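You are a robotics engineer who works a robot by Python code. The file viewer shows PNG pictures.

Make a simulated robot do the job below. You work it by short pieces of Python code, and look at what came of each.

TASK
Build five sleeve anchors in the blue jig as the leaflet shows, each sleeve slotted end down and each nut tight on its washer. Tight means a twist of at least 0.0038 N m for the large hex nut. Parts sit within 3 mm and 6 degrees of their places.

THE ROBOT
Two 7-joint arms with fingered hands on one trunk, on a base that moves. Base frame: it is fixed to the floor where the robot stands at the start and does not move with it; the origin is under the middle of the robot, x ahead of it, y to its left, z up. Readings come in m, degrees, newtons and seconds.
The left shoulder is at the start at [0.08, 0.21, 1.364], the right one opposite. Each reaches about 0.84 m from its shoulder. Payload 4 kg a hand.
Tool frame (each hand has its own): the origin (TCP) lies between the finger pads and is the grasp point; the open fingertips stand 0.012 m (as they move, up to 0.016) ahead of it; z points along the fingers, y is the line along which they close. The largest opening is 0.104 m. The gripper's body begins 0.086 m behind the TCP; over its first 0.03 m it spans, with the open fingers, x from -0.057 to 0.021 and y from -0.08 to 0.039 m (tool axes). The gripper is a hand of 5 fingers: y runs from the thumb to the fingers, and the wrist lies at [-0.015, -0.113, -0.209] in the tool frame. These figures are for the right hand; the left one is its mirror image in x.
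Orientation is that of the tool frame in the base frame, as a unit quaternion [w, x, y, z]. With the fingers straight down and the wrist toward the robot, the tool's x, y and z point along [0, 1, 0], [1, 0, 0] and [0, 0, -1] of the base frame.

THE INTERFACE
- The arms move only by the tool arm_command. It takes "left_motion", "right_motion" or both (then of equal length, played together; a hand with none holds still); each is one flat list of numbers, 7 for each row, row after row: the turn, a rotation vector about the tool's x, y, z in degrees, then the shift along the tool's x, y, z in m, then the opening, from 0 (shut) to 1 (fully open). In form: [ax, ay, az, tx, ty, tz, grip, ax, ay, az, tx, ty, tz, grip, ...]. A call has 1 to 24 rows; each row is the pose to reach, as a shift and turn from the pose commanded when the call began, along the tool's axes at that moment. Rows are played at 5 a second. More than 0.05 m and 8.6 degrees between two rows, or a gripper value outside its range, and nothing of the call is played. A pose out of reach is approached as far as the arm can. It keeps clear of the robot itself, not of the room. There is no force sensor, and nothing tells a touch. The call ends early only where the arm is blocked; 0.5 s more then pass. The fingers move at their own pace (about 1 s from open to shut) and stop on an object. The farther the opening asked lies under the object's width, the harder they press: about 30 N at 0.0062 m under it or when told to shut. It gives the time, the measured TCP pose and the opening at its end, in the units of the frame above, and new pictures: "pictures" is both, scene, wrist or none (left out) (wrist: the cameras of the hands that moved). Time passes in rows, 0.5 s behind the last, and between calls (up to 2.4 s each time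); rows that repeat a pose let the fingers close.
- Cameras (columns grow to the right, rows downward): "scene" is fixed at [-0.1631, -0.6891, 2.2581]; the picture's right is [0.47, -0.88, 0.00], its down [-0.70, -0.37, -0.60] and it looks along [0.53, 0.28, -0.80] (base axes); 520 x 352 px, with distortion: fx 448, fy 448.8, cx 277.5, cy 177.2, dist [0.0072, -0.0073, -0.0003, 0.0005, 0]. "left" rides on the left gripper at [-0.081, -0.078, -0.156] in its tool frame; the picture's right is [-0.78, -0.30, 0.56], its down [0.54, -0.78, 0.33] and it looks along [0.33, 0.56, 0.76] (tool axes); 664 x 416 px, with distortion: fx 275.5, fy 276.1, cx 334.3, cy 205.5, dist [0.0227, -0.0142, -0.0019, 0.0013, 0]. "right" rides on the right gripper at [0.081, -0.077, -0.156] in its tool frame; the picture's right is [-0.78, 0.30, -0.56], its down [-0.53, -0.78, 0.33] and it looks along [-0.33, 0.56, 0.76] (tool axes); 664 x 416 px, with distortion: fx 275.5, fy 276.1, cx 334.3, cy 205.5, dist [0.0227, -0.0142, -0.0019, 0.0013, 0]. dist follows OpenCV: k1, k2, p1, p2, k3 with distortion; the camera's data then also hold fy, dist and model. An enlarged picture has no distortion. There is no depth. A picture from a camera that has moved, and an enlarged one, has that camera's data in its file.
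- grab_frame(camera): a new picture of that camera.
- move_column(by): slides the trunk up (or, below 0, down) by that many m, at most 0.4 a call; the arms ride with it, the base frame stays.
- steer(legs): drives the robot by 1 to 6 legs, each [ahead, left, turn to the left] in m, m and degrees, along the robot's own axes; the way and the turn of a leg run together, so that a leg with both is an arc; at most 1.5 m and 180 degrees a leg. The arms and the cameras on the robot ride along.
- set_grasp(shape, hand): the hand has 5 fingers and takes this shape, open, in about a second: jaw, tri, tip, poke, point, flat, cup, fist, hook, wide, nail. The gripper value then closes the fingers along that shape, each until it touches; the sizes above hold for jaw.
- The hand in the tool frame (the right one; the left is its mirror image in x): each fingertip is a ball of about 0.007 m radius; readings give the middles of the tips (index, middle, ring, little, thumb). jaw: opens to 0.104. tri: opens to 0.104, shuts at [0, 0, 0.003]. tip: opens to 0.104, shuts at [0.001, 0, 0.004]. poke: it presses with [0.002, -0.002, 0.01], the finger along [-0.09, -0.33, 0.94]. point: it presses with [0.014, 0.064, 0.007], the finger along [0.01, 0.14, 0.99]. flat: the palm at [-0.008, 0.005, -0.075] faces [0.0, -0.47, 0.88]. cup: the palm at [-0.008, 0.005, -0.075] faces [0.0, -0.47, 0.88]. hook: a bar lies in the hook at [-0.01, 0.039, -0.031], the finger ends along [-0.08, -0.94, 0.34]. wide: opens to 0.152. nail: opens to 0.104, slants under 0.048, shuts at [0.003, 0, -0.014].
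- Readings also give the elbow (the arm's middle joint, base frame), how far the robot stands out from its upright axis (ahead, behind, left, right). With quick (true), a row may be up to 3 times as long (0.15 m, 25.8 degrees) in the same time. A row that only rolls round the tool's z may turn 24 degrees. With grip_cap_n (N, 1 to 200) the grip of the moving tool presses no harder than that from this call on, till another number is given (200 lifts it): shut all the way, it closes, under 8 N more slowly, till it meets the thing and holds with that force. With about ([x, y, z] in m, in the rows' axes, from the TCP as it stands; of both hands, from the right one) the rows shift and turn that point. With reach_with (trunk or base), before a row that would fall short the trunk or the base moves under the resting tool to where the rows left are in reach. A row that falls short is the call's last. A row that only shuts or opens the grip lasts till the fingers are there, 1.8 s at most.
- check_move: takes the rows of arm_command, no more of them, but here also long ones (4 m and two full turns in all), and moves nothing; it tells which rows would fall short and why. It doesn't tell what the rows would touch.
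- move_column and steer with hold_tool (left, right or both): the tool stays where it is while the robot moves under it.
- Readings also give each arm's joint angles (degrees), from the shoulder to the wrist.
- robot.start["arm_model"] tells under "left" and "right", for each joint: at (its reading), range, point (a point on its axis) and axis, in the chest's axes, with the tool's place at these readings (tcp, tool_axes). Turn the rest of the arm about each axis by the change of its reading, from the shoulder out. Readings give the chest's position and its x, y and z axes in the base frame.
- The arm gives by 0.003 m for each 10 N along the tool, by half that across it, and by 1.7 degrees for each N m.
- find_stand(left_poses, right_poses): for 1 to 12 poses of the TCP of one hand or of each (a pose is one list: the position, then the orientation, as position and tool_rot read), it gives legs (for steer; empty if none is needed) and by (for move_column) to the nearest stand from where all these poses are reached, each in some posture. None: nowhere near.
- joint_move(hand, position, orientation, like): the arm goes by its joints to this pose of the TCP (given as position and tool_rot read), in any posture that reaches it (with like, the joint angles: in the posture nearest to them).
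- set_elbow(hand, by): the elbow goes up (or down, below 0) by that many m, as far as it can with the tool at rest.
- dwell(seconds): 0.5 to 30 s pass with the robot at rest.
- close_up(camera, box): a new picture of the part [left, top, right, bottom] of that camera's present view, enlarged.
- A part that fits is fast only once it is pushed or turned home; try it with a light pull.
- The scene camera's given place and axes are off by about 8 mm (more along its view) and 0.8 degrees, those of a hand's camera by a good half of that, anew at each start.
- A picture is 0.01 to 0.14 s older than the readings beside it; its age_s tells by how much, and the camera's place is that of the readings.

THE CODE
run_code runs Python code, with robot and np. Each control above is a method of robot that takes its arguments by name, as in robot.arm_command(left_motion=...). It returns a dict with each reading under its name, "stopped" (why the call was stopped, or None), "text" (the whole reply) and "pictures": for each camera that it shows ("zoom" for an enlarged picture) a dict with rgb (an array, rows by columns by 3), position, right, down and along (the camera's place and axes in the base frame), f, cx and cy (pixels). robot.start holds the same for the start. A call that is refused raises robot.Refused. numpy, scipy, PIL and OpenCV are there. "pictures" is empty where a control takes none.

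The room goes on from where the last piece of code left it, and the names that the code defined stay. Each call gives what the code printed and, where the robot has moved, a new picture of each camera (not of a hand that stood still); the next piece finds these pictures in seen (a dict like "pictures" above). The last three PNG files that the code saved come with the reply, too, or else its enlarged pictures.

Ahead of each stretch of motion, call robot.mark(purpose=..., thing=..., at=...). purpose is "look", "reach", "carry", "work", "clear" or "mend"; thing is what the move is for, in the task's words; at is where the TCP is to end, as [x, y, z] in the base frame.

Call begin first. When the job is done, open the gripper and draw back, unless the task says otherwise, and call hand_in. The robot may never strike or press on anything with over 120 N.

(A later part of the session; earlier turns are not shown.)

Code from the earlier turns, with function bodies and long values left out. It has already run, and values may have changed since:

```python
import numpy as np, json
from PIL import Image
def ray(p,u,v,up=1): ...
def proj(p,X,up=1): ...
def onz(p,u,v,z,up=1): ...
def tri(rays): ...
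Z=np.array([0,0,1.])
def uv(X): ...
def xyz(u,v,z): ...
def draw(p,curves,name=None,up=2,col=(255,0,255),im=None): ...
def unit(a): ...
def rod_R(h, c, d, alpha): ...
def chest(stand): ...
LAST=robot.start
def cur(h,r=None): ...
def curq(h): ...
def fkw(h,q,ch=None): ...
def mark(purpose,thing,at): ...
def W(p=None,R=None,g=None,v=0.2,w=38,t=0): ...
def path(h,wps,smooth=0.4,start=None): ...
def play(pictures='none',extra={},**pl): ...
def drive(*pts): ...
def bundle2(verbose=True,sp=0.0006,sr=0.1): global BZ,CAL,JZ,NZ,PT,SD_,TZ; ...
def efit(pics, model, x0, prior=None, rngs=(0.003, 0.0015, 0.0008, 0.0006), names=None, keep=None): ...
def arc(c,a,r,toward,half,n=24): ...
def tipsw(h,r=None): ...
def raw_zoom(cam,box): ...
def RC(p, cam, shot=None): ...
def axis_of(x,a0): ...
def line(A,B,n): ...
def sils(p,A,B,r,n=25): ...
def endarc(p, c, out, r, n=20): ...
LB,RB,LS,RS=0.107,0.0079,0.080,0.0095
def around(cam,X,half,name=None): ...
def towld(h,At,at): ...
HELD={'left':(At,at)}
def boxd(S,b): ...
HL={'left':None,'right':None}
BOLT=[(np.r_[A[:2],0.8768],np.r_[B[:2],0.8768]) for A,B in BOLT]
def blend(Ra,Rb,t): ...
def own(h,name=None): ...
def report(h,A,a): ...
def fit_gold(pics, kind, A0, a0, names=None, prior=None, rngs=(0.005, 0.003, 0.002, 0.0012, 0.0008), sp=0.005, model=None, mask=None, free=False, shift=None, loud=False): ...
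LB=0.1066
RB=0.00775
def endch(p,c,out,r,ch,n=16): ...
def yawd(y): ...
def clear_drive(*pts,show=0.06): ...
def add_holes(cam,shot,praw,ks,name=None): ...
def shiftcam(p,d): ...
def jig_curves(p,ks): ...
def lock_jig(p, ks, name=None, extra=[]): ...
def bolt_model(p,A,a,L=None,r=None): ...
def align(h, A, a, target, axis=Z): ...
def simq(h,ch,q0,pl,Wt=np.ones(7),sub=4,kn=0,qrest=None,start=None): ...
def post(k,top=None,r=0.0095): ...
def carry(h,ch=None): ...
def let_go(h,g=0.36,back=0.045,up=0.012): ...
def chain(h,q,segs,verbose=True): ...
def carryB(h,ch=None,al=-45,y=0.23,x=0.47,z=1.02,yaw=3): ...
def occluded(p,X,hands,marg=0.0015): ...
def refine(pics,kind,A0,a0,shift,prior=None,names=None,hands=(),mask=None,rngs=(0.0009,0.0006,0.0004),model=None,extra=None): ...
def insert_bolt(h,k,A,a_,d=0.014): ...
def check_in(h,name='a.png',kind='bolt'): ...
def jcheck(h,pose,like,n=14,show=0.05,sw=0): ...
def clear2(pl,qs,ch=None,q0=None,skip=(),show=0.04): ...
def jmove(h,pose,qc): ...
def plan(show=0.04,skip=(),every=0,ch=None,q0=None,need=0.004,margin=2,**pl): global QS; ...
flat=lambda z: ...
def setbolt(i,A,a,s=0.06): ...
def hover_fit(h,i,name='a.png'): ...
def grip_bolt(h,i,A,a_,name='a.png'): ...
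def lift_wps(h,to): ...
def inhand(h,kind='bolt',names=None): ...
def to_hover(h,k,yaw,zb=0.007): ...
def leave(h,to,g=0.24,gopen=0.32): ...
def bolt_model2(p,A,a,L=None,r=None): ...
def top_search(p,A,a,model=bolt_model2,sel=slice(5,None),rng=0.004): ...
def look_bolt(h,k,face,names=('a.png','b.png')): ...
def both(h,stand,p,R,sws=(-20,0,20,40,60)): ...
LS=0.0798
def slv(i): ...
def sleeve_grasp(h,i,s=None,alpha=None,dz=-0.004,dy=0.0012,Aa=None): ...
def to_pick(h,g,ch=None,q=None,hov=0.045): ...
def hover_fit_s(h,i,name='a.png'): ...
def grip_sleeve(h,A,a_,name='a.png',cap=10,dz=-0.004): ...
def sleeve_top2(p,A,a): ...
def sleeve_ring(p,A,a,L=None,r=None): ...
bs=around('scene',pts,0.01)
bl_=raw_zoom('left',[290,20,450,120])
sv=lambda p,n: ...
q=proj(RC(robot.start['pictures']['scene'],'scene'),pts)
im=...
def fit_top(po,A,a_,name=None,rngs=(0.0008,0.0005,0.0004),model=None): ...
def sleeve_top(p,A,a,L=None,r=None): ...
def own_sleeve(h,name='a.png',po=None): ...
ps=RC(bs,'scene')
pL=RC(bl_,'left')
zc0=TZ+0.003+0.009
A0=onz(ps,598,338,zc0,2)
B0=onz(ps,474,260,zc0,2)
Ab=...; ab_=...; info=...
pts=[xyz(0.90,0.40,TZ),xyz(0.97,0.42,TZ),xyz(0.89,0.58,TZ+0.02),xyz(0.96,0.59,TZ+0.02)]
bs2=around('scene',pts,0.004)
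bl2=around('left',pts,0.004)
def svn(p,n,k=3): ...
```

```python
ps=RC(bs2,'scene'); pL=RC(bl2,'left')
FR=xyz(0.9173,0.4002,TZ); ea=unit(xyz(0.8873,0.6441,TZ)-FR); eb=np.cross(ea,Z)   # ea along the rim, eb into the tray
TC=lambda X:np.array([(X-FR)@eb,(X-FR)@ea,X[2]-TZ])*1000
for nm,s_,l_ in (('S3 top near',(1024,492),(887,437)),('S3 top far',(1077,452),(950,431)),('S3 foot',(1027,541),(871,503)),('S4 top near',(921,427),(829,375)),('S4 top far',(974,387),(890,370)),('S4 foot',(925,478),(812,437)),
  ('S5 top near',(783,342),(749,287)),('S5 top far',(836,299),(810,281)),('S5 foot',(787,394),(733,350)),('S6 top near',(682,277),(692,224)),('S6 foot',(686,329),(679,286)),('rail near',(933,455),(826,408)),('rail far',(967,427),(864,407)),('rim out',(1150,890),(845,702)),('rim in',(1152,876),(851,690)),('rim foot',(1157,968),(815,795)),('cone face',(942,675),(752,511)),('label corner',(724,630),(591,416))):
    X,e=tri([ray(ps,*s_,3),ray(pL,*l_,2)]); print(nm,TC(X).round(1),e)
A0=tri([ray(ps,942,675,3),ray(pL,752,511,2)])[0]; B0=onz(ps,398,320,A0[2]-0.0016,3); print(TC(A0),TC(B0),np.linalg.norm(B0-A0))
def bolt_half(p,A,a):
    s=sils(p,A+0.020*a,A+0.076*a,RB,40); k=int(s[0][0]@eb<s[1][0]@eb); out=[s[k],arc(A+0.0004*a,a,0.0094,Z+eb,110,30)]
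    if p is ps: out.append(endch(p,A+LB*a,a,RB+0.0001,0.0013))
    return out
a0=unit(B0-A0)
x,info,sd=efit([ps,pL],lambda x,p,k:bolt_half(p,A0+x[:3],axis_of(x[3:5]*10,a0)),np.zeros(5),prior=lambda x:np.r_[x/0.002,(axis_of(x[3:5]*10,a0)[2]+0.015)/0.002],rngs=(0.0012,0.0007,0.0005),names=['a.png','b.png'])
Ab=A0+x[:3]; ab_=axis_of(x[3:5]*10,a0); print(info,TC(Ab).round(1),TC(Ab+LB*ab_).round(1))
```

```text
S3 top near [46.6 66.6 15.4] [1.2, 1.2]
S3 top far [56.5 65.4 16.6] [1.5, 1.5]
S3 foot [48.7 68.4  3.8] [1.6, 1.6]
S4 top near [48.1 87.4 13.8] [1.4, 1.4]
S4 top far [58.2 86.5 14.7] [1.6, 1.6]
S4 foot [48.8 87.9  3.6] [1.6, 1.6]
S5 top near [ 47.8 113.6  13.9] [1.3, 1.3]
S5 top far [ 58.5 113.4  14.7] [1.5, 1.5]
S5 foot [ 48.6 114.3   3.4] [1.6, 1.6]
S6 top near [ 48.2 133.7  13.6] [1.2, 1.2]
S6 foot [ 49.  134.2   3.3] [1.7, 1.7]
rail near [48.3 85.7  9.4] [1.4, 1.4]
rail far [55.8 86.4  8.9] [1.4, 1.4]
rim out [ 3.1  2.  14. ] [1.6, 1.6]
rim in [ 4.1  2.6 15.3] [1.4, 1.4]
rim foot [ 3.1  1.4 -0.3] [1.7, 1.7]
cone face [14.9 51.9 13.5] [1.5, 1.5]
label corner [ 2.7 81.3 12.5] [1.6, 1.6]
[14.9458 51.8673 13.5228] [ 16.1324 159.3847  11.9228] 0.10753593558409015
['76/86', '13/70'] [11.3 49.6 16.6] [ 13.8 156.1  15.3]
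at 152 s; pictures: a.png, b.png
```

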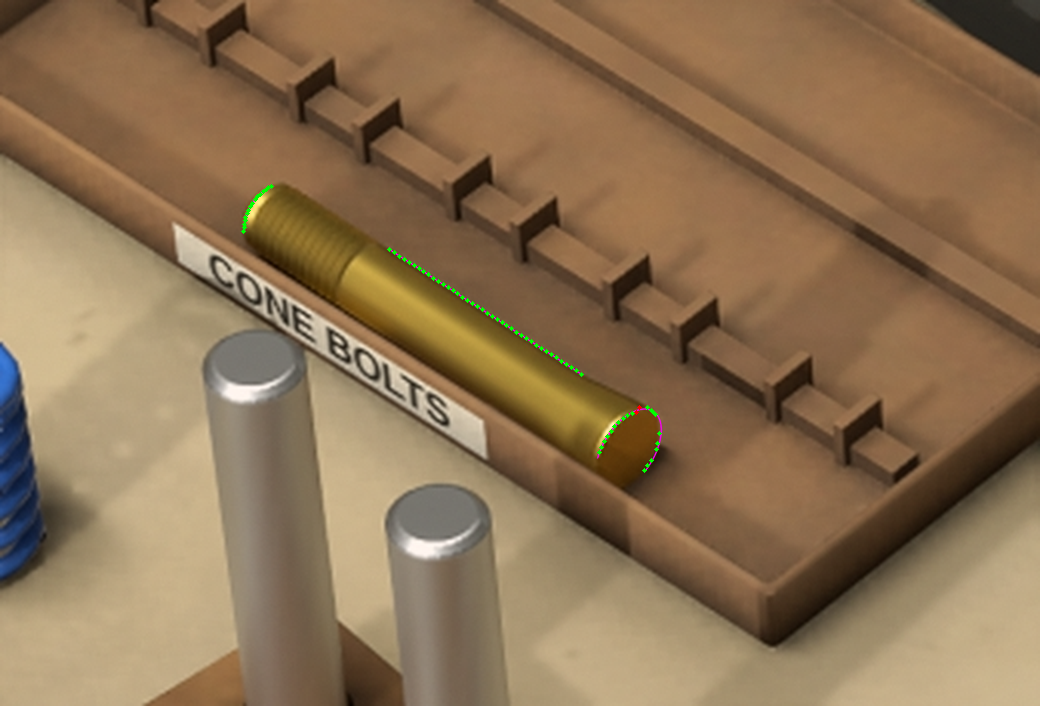

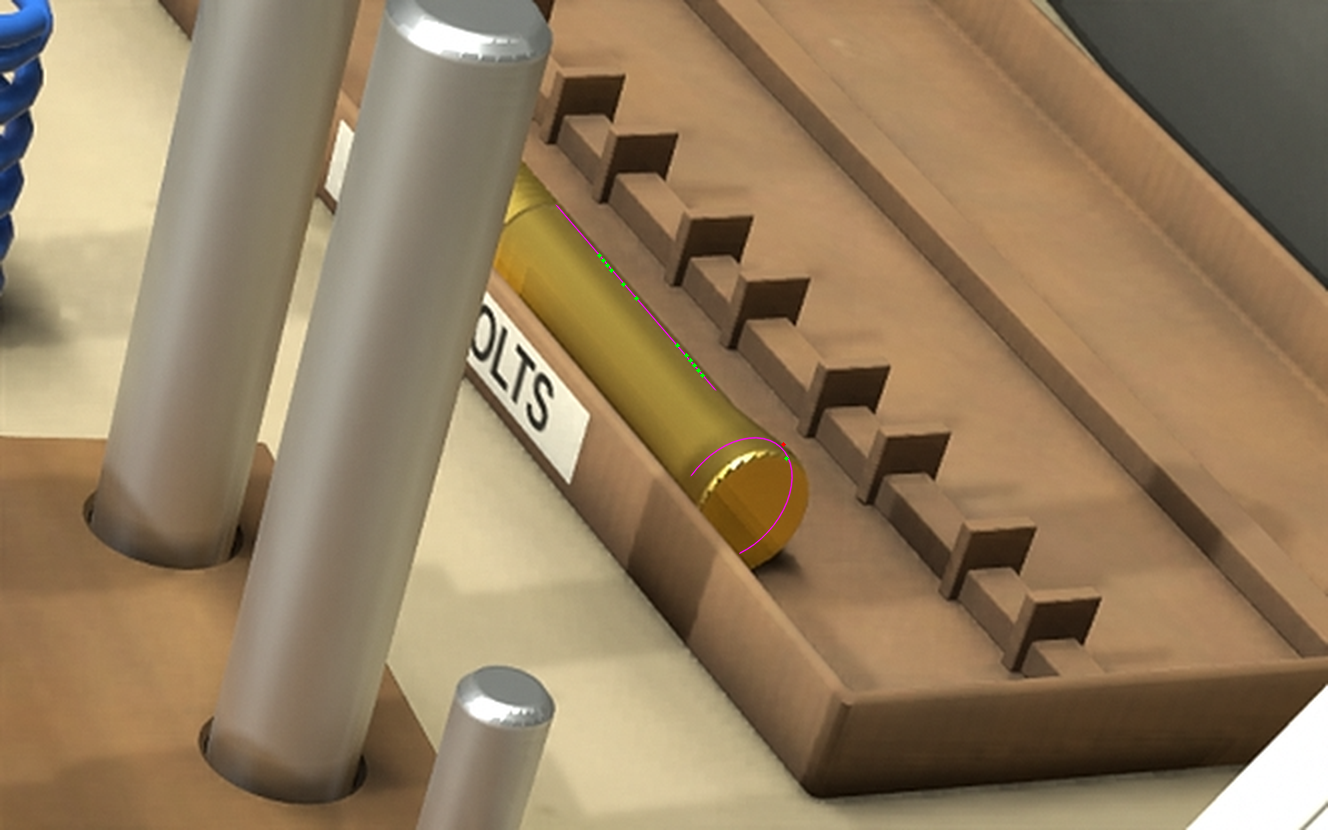

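```python
TX=lambda b,a,z:FR+(b*eb+a*ea+z*Z)/1000
BOLT[2]=(TX(14.0,51,13.5),TX(15.4,157.6,11.9))
HELD['right']=(np.array([-0.0602,-0.001,-0.0074]),np.array([0.9955,0.0016,0.0951]))
def roll_pose(b,z,al=0,a=111,y0=0.0165):
    R=rod_R('right',-ea,-Z,al); return TX(b,a,z)-y0*R[:,1]-0.0042*R[:,2],R
g=roll_pose(11,25)
for st in ((0.47,0.51,0,1.364),(0.47,0.52,12,1.364),(0.47,0.52,20,1.364),(0.47,0.51,0,1.44),(0.47,0.52,12,1.44)):
    ch=chest(st); print(st)
    pl=path('right',to_pick('right',g,ch,curq('right'),0.03)+[W(*g,v=0.05),W(*roll_pose(33,25),v=0.03),W(*roll_pose(43,11),v=0.03)],start=(*fkw('right',curq('right'),ch),0.0))
    plan(right=pl,ch=ch,margin=0); clear_drive((0.17,0.40,0),st[:3])
```

```text
(0.47, 0.51, 0, 1.364)
right 26 rows; end q [ -42.    9.    9.   81.  160.   57. -149.] miss 0.0 limit margin 3.0 (j5 row 22) max step 8.0
clearance: [('right hand table', 5, 25), ('L wrist R hand', 15, 12), ('right hand block', 16, 17), ('right hand posts', 27, 18), ('right hand spring', 28, 17), ('L fore R hand', 37, 11)]
drive clearance: [('base leg 0', 16), ('right hand card1', 46), ('right hand b3', 60)]
(0.47, 0.52, 12, 1.364)
right 24 rows; end q [ -40.   -1.   18.   91.  161.   58. -148.] miss 0.0 limit margin 2.0 (j5 row 20) max step 9.0
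clearance: [('right hand table', 5, 23), ('right hand block', 16, 15), ('right hand posts', 27, 16), ('right hand spring', 28, 15)]
drive clearance: [('base leg 0', 26), ('right hand b3', 60)]
(0.47, 0.52, 20, 1.364)
right 24 rows; end q [ -40.   -7.   23.   96.  162.   58. -144.] miss 0.0 limit margin 2.0 (j5 row 20) max step 8.0
clearance: [('right hand table', 5, 23), ('right hand block', 16, 15), ('right hand posts', 27, 16), ('right hand spring', 28, 15)]
drive clearance: [('base leg 0', 29), ('right hand b3', 60)]
(0.47, 0.51, 0, 1.44)
right 26 rows; end q [ -43.   10.   11.   65.  156.   43. -143.] miss 0.0 limit margin 7.0 (j5 row 15) max step 8.0
clearance: [('right hand table', 5, 25), ('right hand block', 16, 17), ('right hand posts', 27, 18), ('right hand spring', 28, 17)]
drive clearance: [('base leg 0', 16), ('right hand card1', 46), ('right hand b3', 60)]
(0.47, 0.52, 12, 1.44)
right 24 rows; end q [ -43.    0.   21.   75.  157.   44. -141.] miss 0.0 limit margin 6.0 (j5 row 13) max step 8.0
clearance: [('right hand table', 5, 23), ('right hand block', 16, 15), ('right hand posts', 27, 16), ('right hand spring', 28, 15)]
drive clearance: [('base leg 0', 26), ('right hand b3', 60)]
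at 152 s; pictures: none, as the robot has not moved
```

```python
ALR=4
g=roll_pose(11,25,ALR); mark('mend','cone bolt',g[0])
if clear_drive((0.17,0.40,0),(0.47,0.53,12))>0.02:
    r=drive((0.17,0.40,0),(0.47,0.53,12))
    p,R=cur('right')
    pl=path('right',[W(g[0]+0.12*Z+0.1*(p-g[0])*[1,1,0],blend(R,g[1],0.85),0.19,w=42),W(g[0]+0.028*Z,g[1],0.19,v=0.12)])
    if plan(right=pl,margin=0):
        r=play(right=pl); print(r['right_fingertips'])
        hv=around('right',[TX(0,50,10),TX(58,50,10),TX(0,165,10),TX(58,165,10)],0.006); svn(hv,'a.png',2)
        A,a_=own_sleeve('left','b.png')
```

```text
drive clearance: [('base leg 0', 32), ('right hand b3', 60)]
stand (array([0.4666, 0.5363, 1.3641]), np.float64(12.401670486676158), [0.6122, 0.3475, -7.2])
right 16 rows; end q [ -40.   -5.   15.  103.  159.   68. -147.] miss 0.0 limit margin 5.0 (j5 row 15) max step 9.0
clearance: [('right hand block', 24, 15), ('right hand spring', 38, 15)]
16 rows: every row is in reach
right at [0.8948 0.5091 0.9192] off mm [-3.5 -0.9  0.7] deg 0.38 w 0.0182 q [-38.2, -5.4, 12.3, 103.3, 158.0, 68.1, -146.7] elbow [0.547 0.311 1.069]
[[0.0093, 0.0177, 0.0039], [-0.009, 0.0175, 0.0037], [-0.0249, -0.0071, -0.0565], [-0.0368, -0.0078, -0.0614], [-0.0008, -0.0188, 0.0025]]
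['100/124']
left end [42.  -2.6 17.9] dir [-0.909  0.01  -0.417] at x=0 [ 0.  -2.2 -1.3] tip dist [17.0, 15.8, 13.6]
at 161 s; pictures: scene, right, left, a.png, b.png
```

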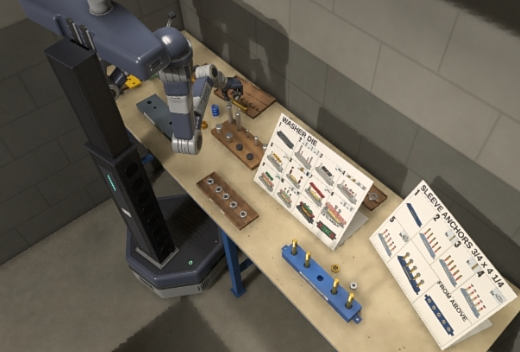

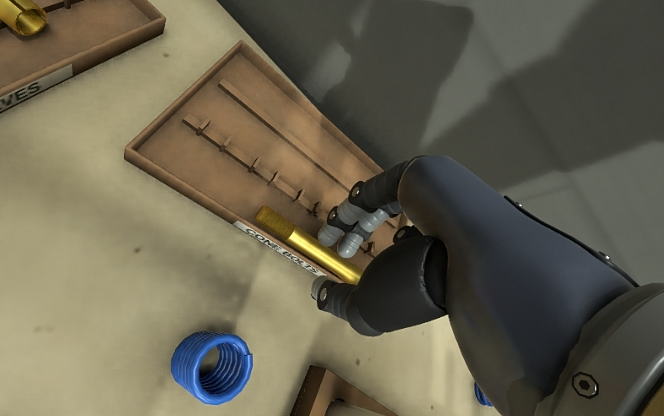

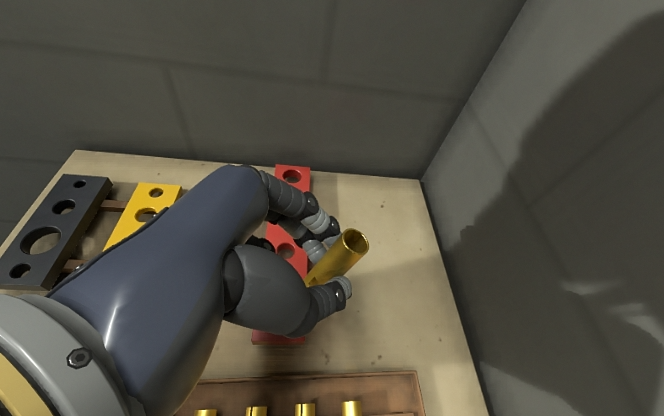

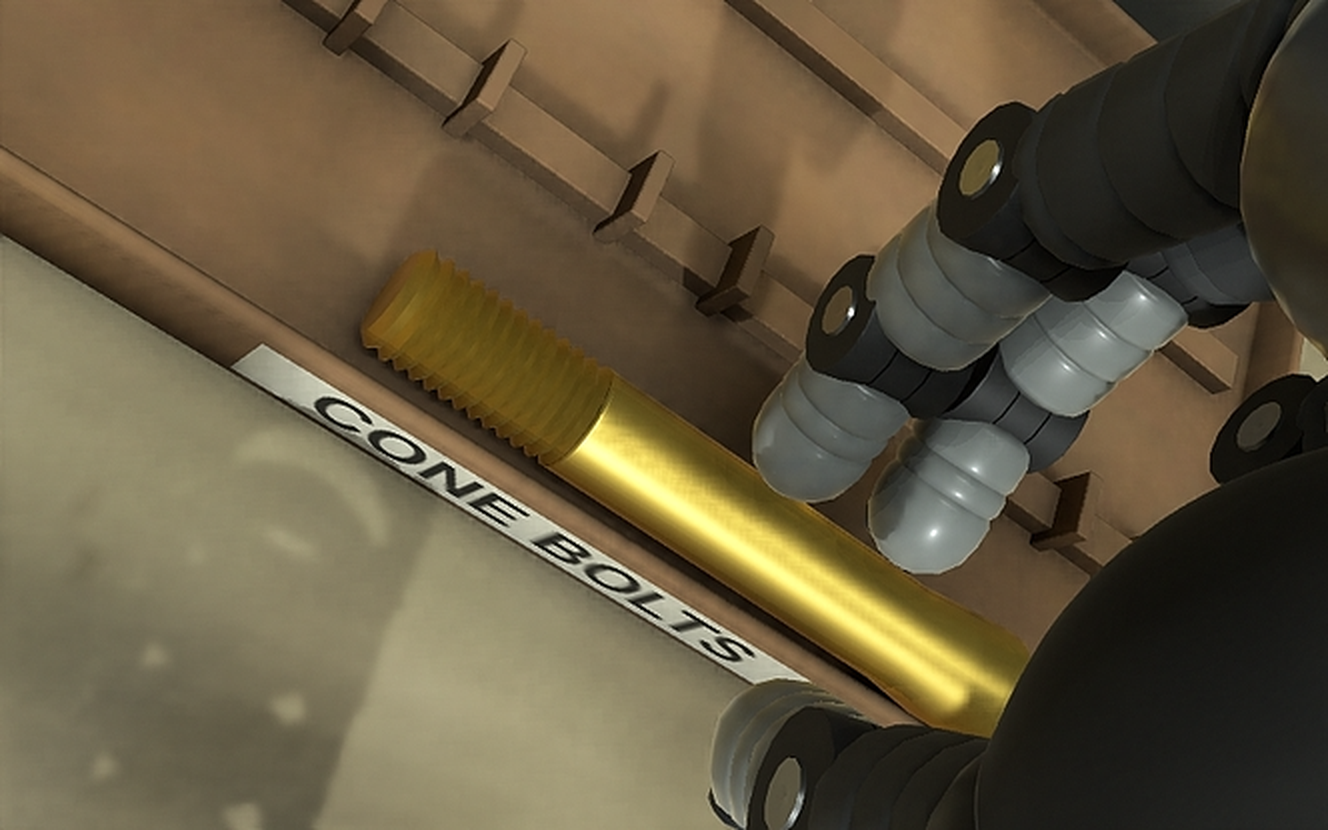

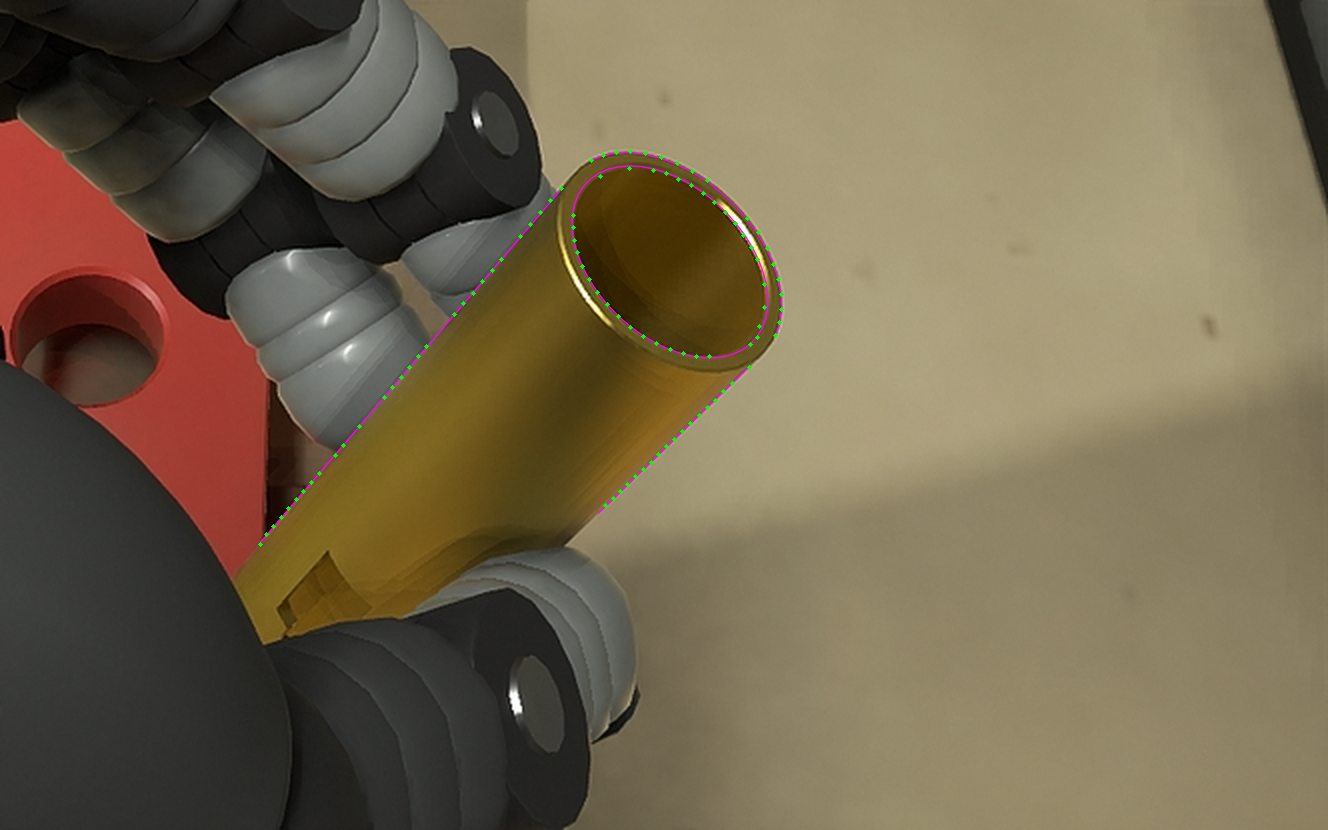

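```python
def lay_pose(h,A,a,held=None):
    At,at=held or HELD[h]; zt=unit(np.array([0,0,1.])-at*at[2]); R=np.c_[a,-Z,np.cross(a,-Z)]@np.c_[at,zt,np.cross(at,zt)].T
    return A-R@At,R
A4,a4=slv(4); A4=A4-0.003*a4
g=lay_pose('left',A4+0.005*Z,a4); p,R=cur('left')
pl=path('left',[W(g[0]+0.06*Z+0.15*(p-g[0])*[1,1,0],blend(R,g[1],0.9),w=42),W(g[0]+0.018*Z,g[1],v=0.12),W(*g,v=0.05)])
if plan(left=pl,margin=0):
    mark('mend','sleeve',g[0]); r=play(left=pl,extra=dict(grip_cap_n=5)); print(r['left_fingertips'])
    A,a_=own_sleeve('left','b.png'); print(uv(A-A4)*1000,uv(a_))
```

```text
left 19 rows; end q [ -26.   15.    5.   73.  148.   56. -169.] miss 0.0 limit margin 2.0 (j7 row 16) max step 9.0
clearance: [('left hand table', 9, 18), ('left held table', 14, 18), ('L wrist R hand', 25, 18)]
19 rows: every row is in reach
left at [0.9562 0.7664 0.8848] off mm [-2.2 -0.   1.2] deg 0.25 w 0.0149 q [-25.6, 14.5, 3.8, 74.3, 148.0, 56.4, -168.5] elbow [0.546 0.74  1.068]
[[-0.0092, 0.0123, 0.0044], [0.0094, 0.0135, 0.0026], [0.0255, -0.0054, -0.062], [0.0359, -0.0072, -0.0683], [0.0001, -0.0154, 0.0033]]
['106/124']
left end [41.8 -2.2 19.4] dir [-0.896 -0.006 -0.444] at x=0 [ 0.  -2.4 -1.3] tip dist [17.4, 15.9, 13.6]
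[-1.6077  0.466   4.6818] [-0.0001 -0.9994  0.0332]
at 166 s; pictures: scene, left, b.png
```

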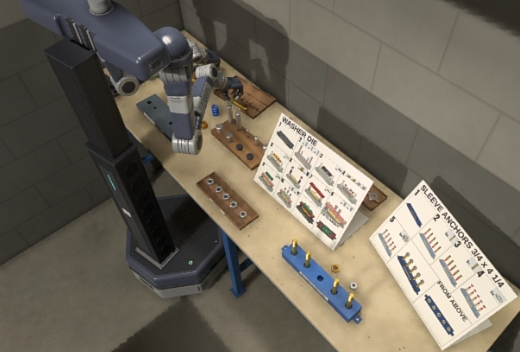

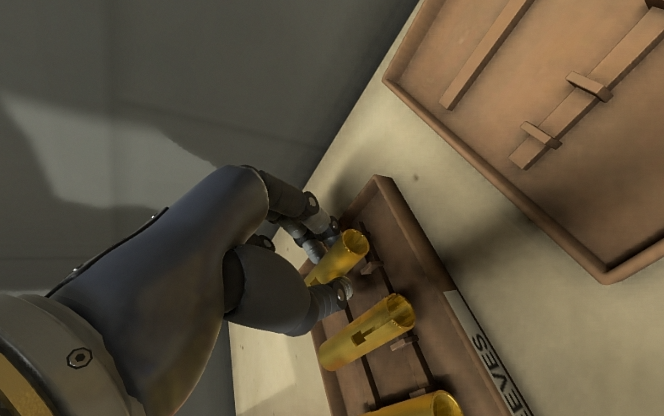

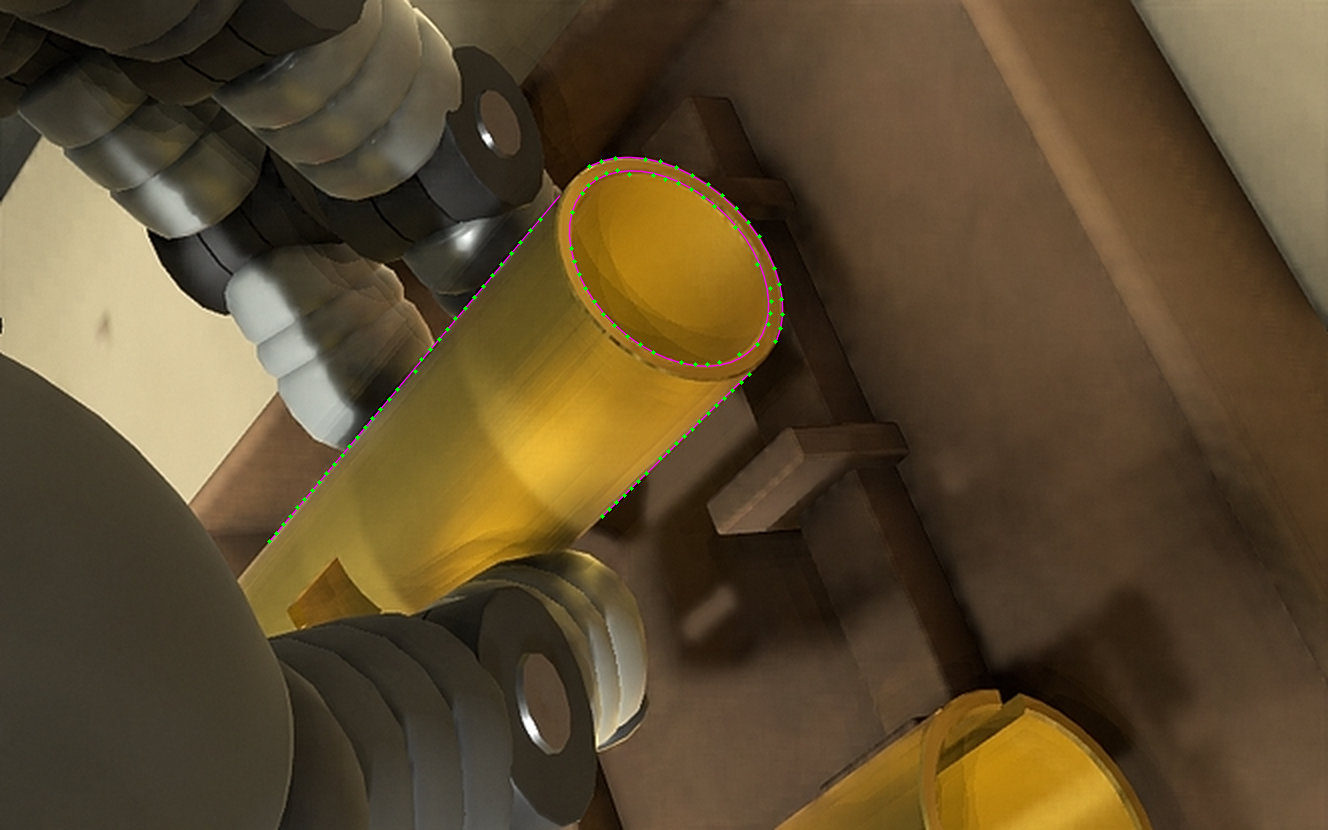

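```python
A3,a3=slv(3); po=RC(around('left',[A3,A3+LS*a3],0.02),'left')
A3m,a3m,info=fit_gold([po],'sleeve',A3,a3,rngs=(0.003,0.002,0.0012,0.0008),prior=lambda A,a:np.r_[(a-a3)/0.002],mask=lambda p,X,k:~occluded(p,X,['left'])); off=A3m-A3; print('neighbour seen off by',(uv(off)*1000).round(1),info)
T1=align('left',A,a_,A4+off+0.001*Z,a4); print((uv(T1[0]-cur('left')[0])*1000).round(1))
to=carryB('left',y=0.27,z=1.03)
pl=path('left',[W(*T1,v=0.02,t=0.4),W(t=0.2),W(g=0.26,t=0.5),W(t=0.3),W(T1[0]+0.03*Z,v=0.06),W(T1[0]+0.09*Z+0.15*(to[0]-T1[0])*[1,1,0],blend(T1[1],to[1],0.2),v=0.15),W(*to)])
HL['left']=None
if plan(left=pl,margin=0,need=0.002) and np.linalg.norm(off)<0.004:
    r=play(left=pl)
    sl_s=around('scene',[xyz(0.93,0.72,TZ),xyz(0.98,0.82,TZ+0.03)],0.03); svn(sl_s,'a.png',2)
```

```text
neighbour seen off by [-2.5 -0.7 -0. ] ['100/102']
[-0.  -1.1 -5.2]
left 28 rows; end q [-25.  -3.  10. 109. 131.  80. -59.] miss 0.0 limit margin 4.0 (j7 row 0) max step 8.0
clearance: [('left hand table', 5, 6), ('L wrist R hand', 17, 7), ('L fore R hand', 36, 5)]
28 rows: every row is in reach
left at [0.8635 0.8976 1.0299] off mm [ 0.6 -0.4 -0.1] deg 0.14 w 0.0245 q [-24.2, -2.9, 9.3, 108.9, 131.0, 79.4, -58.7] elbow [0.46  0.76  1.067]
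at 173 s; pictures: scene, left, a.png
```

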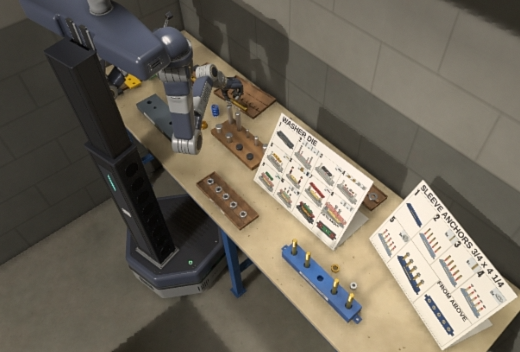

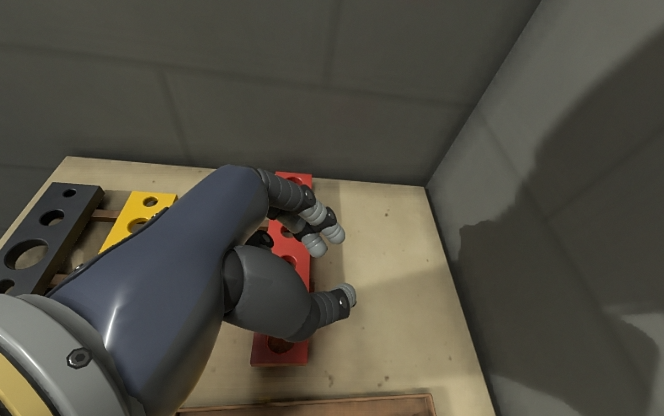

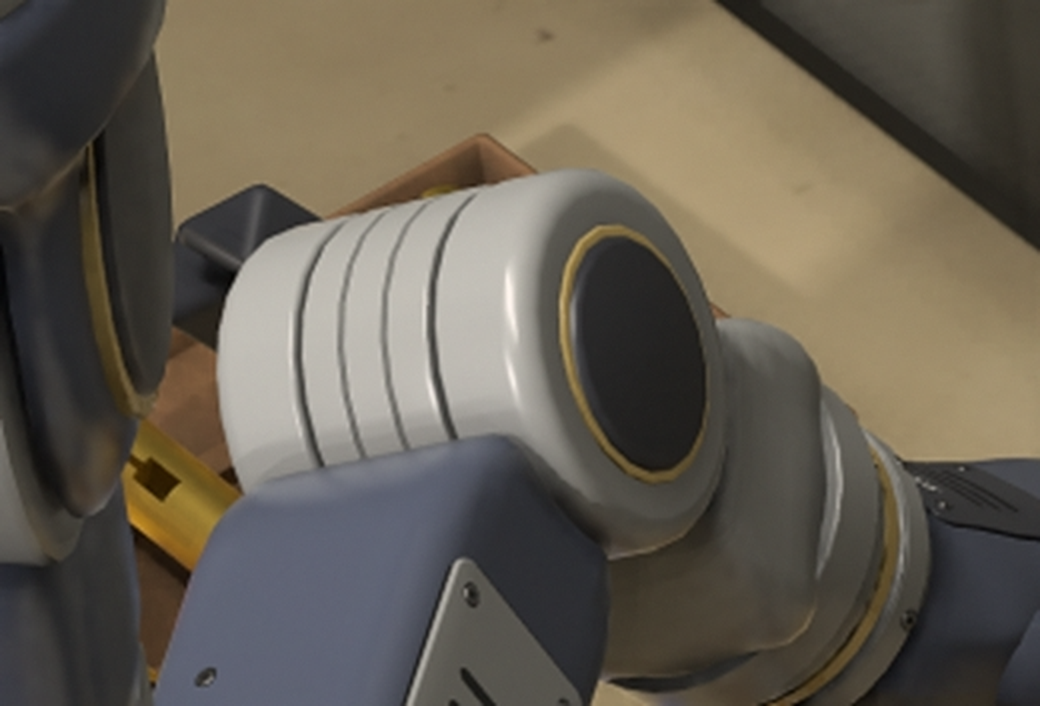

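```python
fr=robot.grab_frame(camera='right')['pictures']['right']; svn(raw_zoom('right',[0,0,200,125]),'b.png',1)
def bolt_free(h,A,a,name='a.png',zsig=0.002):
    po=RC(around(h,[A+0.015*a,A+LB*a],0.022),h)
    def mod(x,p,k):
        a2=axis_of(x[3:5]*10,a); A2=A+x[:3]+0.06*(a-a2)
        return sils(p,A2+0.022*a2,A2+0.075*a2,RB,40)+[arc(A2+0.0768*a2,a2,RB,p['position']-A2-0.0768*a2,70,24),endch(p,A2+LB*a2,a2,RB+0.0001,0.0013)]
    f=lambda p,A_,a_,L=None,r=None: sils(p,A_+0.022*a_,A_+0.075*a_,RB,40)+[endch(p,A_+LB*a_,a_,RB+0.0001,0.0013)]
    A1,a1,info=fit_gold([po],'bolt',A,a,model=f,rngs=(0.004,0.002,0.0012),prior=lambda A_,a_:np.r_[(A_[2]-A[2])/0.0002,(a_[2]-a[2])/0.001],mask=lambda p,X,k:~occluded(p,X,[h],-0.001))
    A,a=A1,a1
    x,info,sd=efit([po],mod,np.zeros(5),prior=lambda x:np.r_[x/0.003,x[2]/zsig,(axis_of(x[3:5]*10,a)[2]+0.015)/0.001],rngs=(0.0008,0.0005,0.0003),names=[name])
    a2=axis_of(x[3:5]*10,a); A2=A+x[:3]+0.06*(a-a2); print(info,(sd*1000).round(2),'cone',TC(A2).round(1),'top',TC(A2+LB*a2).round(1)); return A2,a2,po
Ab,ab_,po=bolt_free('right',BOLT[2][0],unit(BOLT[2][1]-BOLT[2][0]))
print([TC(t).round(1) for t in tipsw('right')[[0,1,4]]])
```

```text
['108/120'] [0.11 0.1  0.25 0.11 0.1 ] cone [13.7 54.8 16.3] top [ 16.4 161.4  14.7]
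[array([  8.6, 120.1,  54.2]), array([  8.3, 101.9,  55.6]), array([-27.9, 110.3,  56.1])]
at 173 s; pictures: b.png, a.png
```

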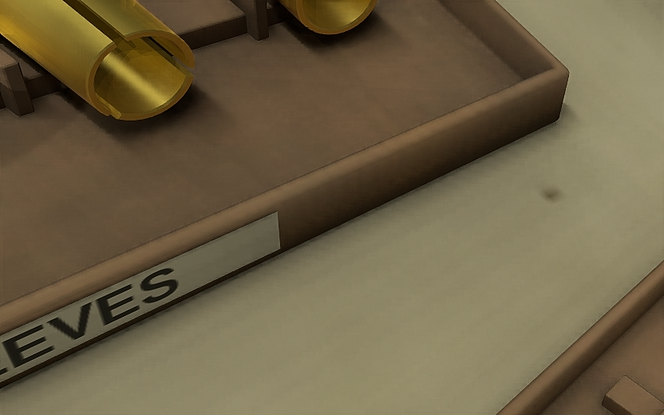

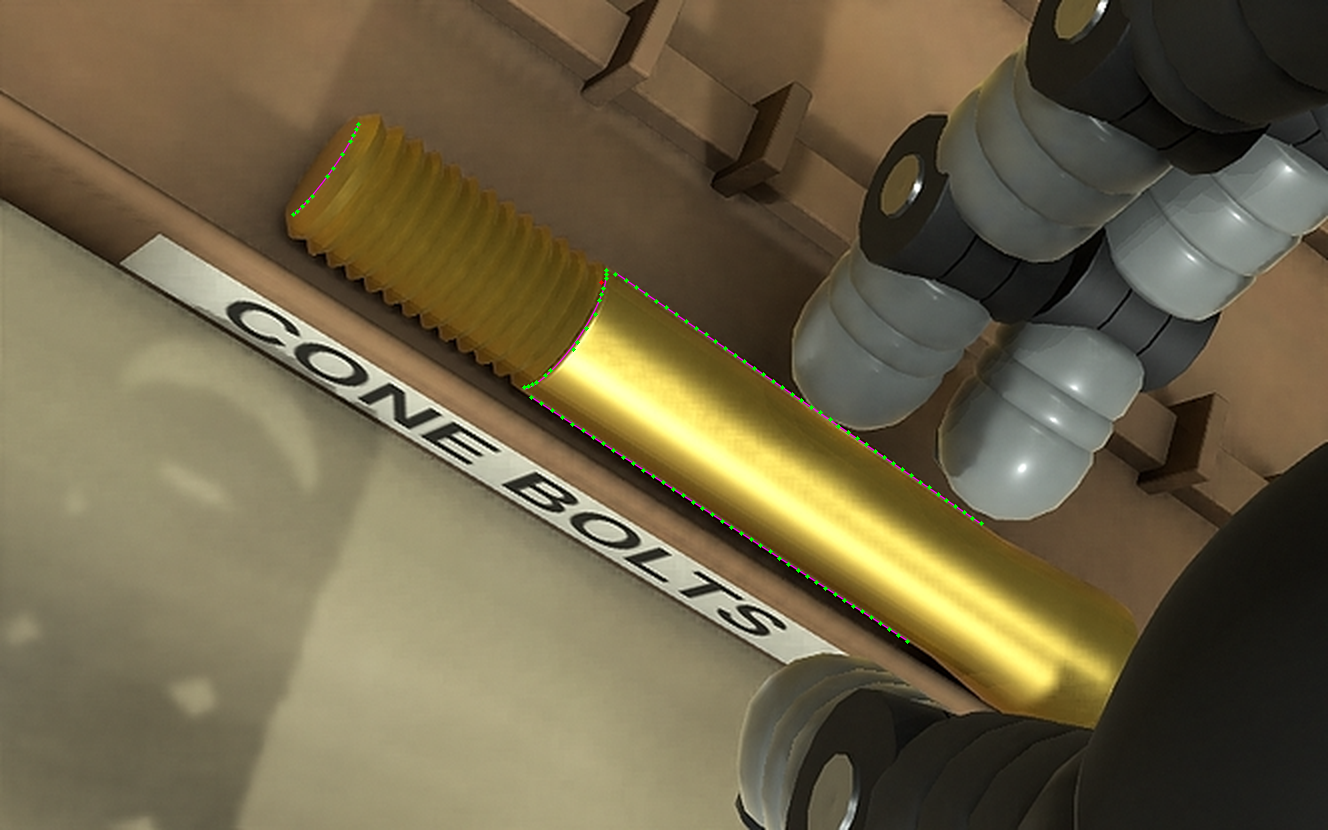

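```python
def boxe(b0,b1,a0,a1,z0,z1,sh=np.zeros(3)):
    c=lambda i,j,k:TX((b0,b1)[i],(a0,a1)[j],(z0,z1)[k])+sh
    return [np.array([c(0,0,1),c(1,0,1),c(1,1,1),c(0,1,1),c(0,0,1)]),np.array([c(0,0,0),c(0,0,1)]),np.array([c(0,1,0),c(0,1,1)]),np.array([c(0,0,0),c(0,1,0)])]
pv=RC(around('right',[TX(0,50,10),TX(58,50,10),TX(0,215,10),TX(58,215,10)],0.006),'right')
cs=boxe(2.5,5.5,2,240,0,14.5)+sum([boxe(48.2,58.3,a,a+3,3.5,14.3) for a in (21,41,67,87.3,113.6,133.7,159.6,179.7,205.6,225.7)],[])
draw(pv,cs,'a.png')
ps=RC(bs2,'scene'); draw(ps,cs,'b.png',up=3)
```

```text
at 173 s; pictures: a.png, b.png
```

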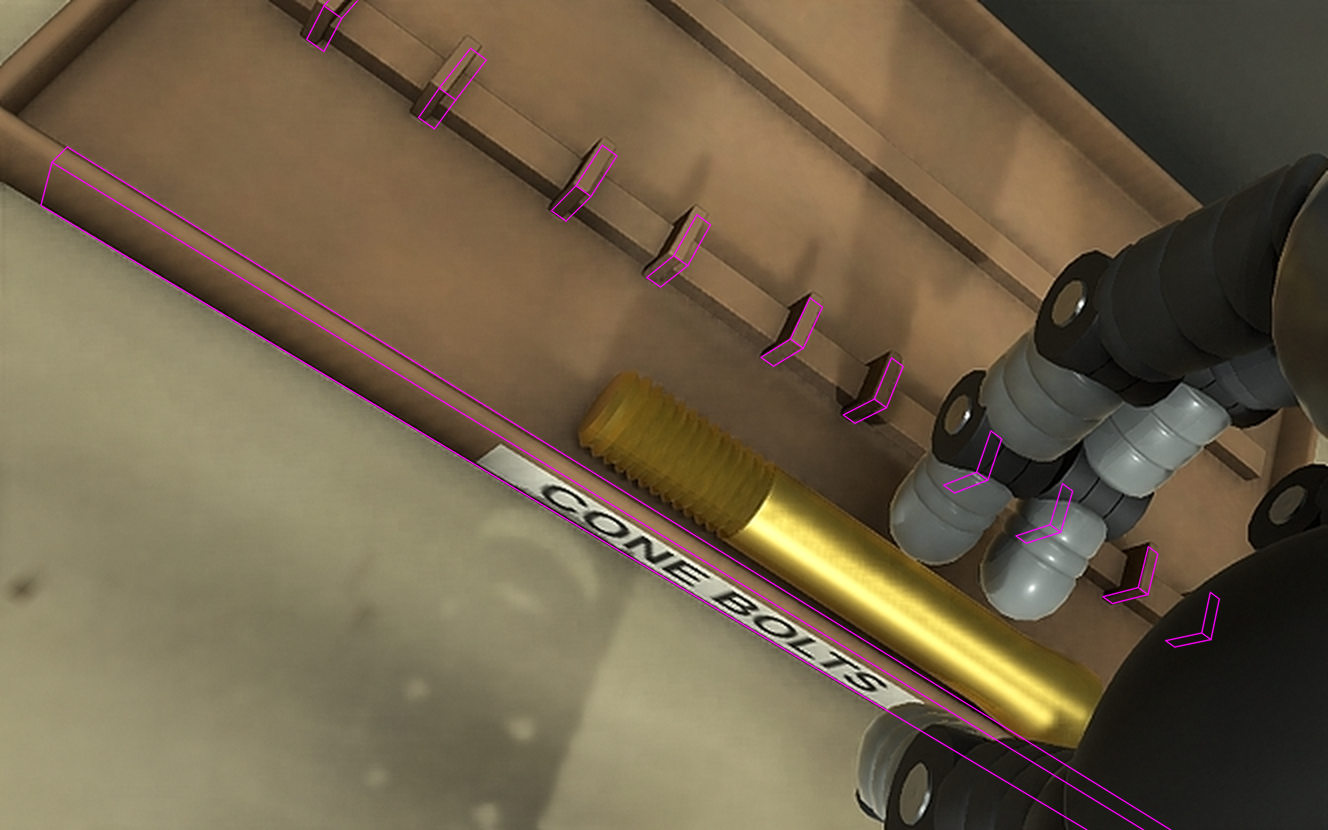

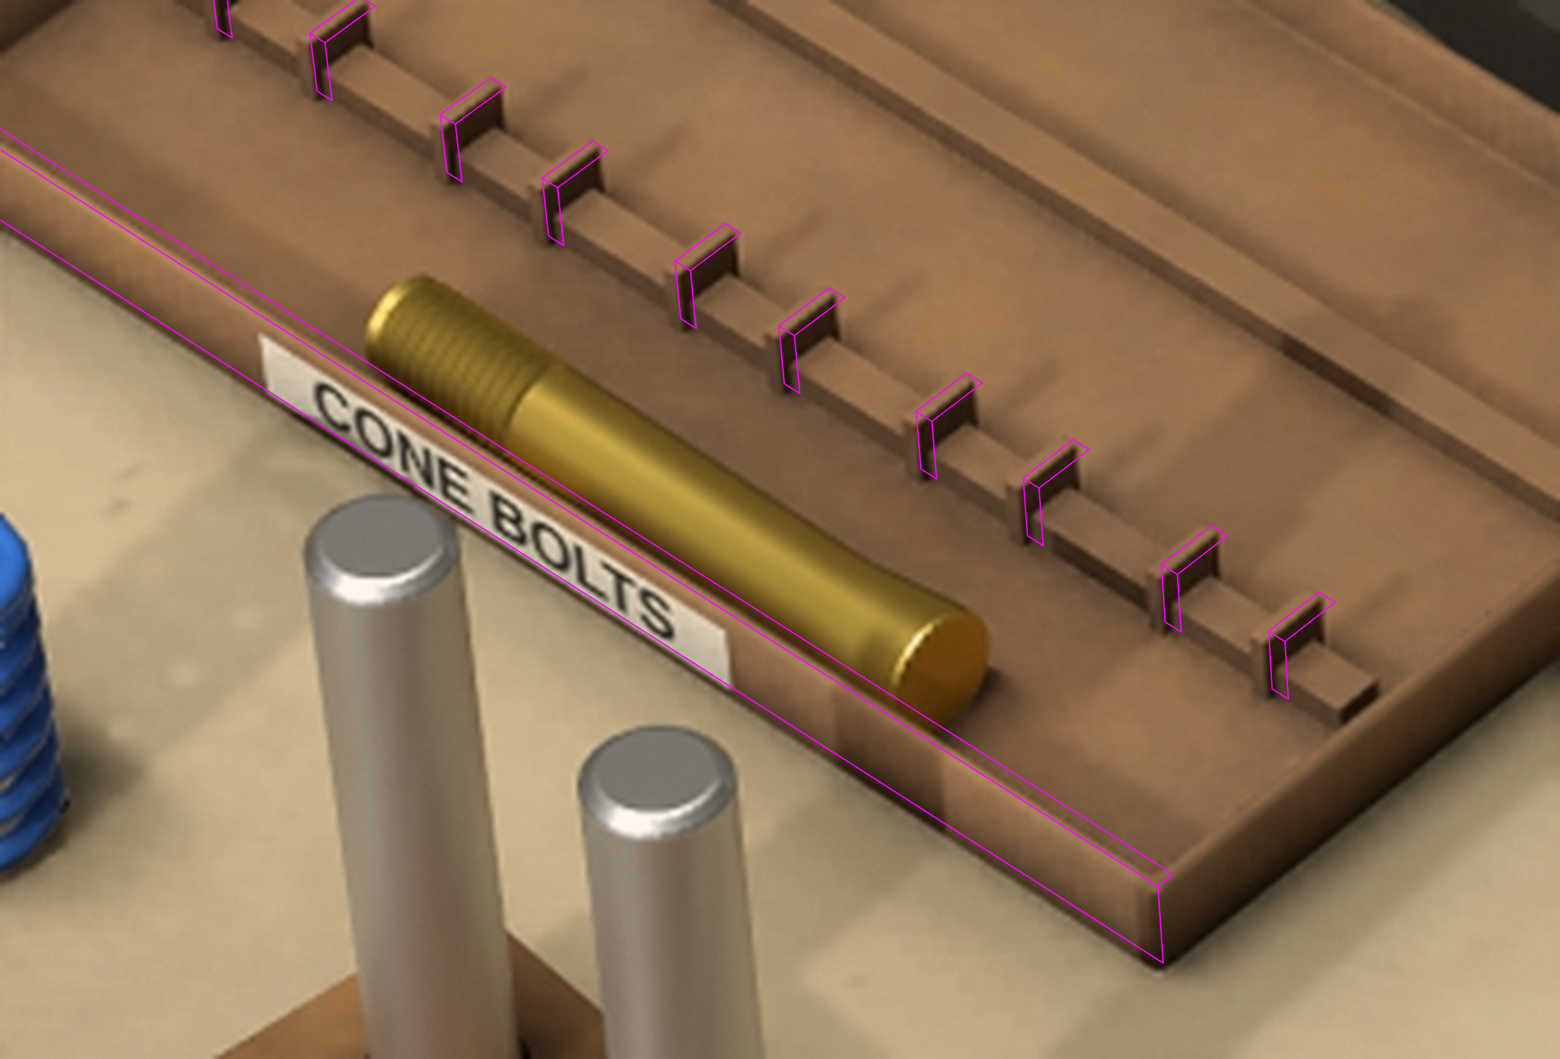

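```python
def roll_pose(b,z,al=ALR,a=112.5,y0=0.0148):
    R=rod_R('right',-ea,-Z,al); return TX(b,a,z)-y0*R[:,1]-0.0039*R[:,2],R
pl=path('right',[W(*roll_pose(10.5,34),g=0.135,v=0.05),W(*roll_pose(11,26.3),v=0.02),W(t=0.2),W(*roll_pose(21,26.5),v=0.018),W(*roll_pose(32.5,25.9),v=0.014),W(t=0.3),W(*roll_pose(35,31),v=0.015),W(*roll_pose(42,32),v=0.03)])
if plan(right=pl,margin=0,need=0.002):
    mark('mend','cone bolt',pl[-1][0]); r=play(right=pl); print([TC(t).round(1) for t in tipsw('right')[[0,1,4]]])
    svn(around('right',[TX(0,70,10),TX(58,70,10),TX(0,165,10),TX(58,165,10)],0.006),'a.png',2)
```

```text
right 19 rows; end q [ -36.    1.   15.   93.  159.   63. -151.] miss 0.0 limit margin 5.0 (j5 row 18) max step 2.0
clearance: [('right hand table', 19, 12), ('right hand block', 21, 4), ('right hand spring', 28, 5), ('right hand posts', 35, 5)]
19 rows: every row is in reach
right at [0.9302 0.5151 0.8972] off mm [-0.3 -0.4  0. ] deg 0.33 w 0.0145 q [-35.5, 0.7, 14.6, 93.8, 159.2, 62.9, -151.1] elbow [0.569 0.337 1.062]
[array([ 41. , 121.2,  31.2]), array([ 41. , 102.4,  32.3]), array([ 11.2, 112.7,  32.4])]
at 178 s; pictures: scene, right, a.png
```

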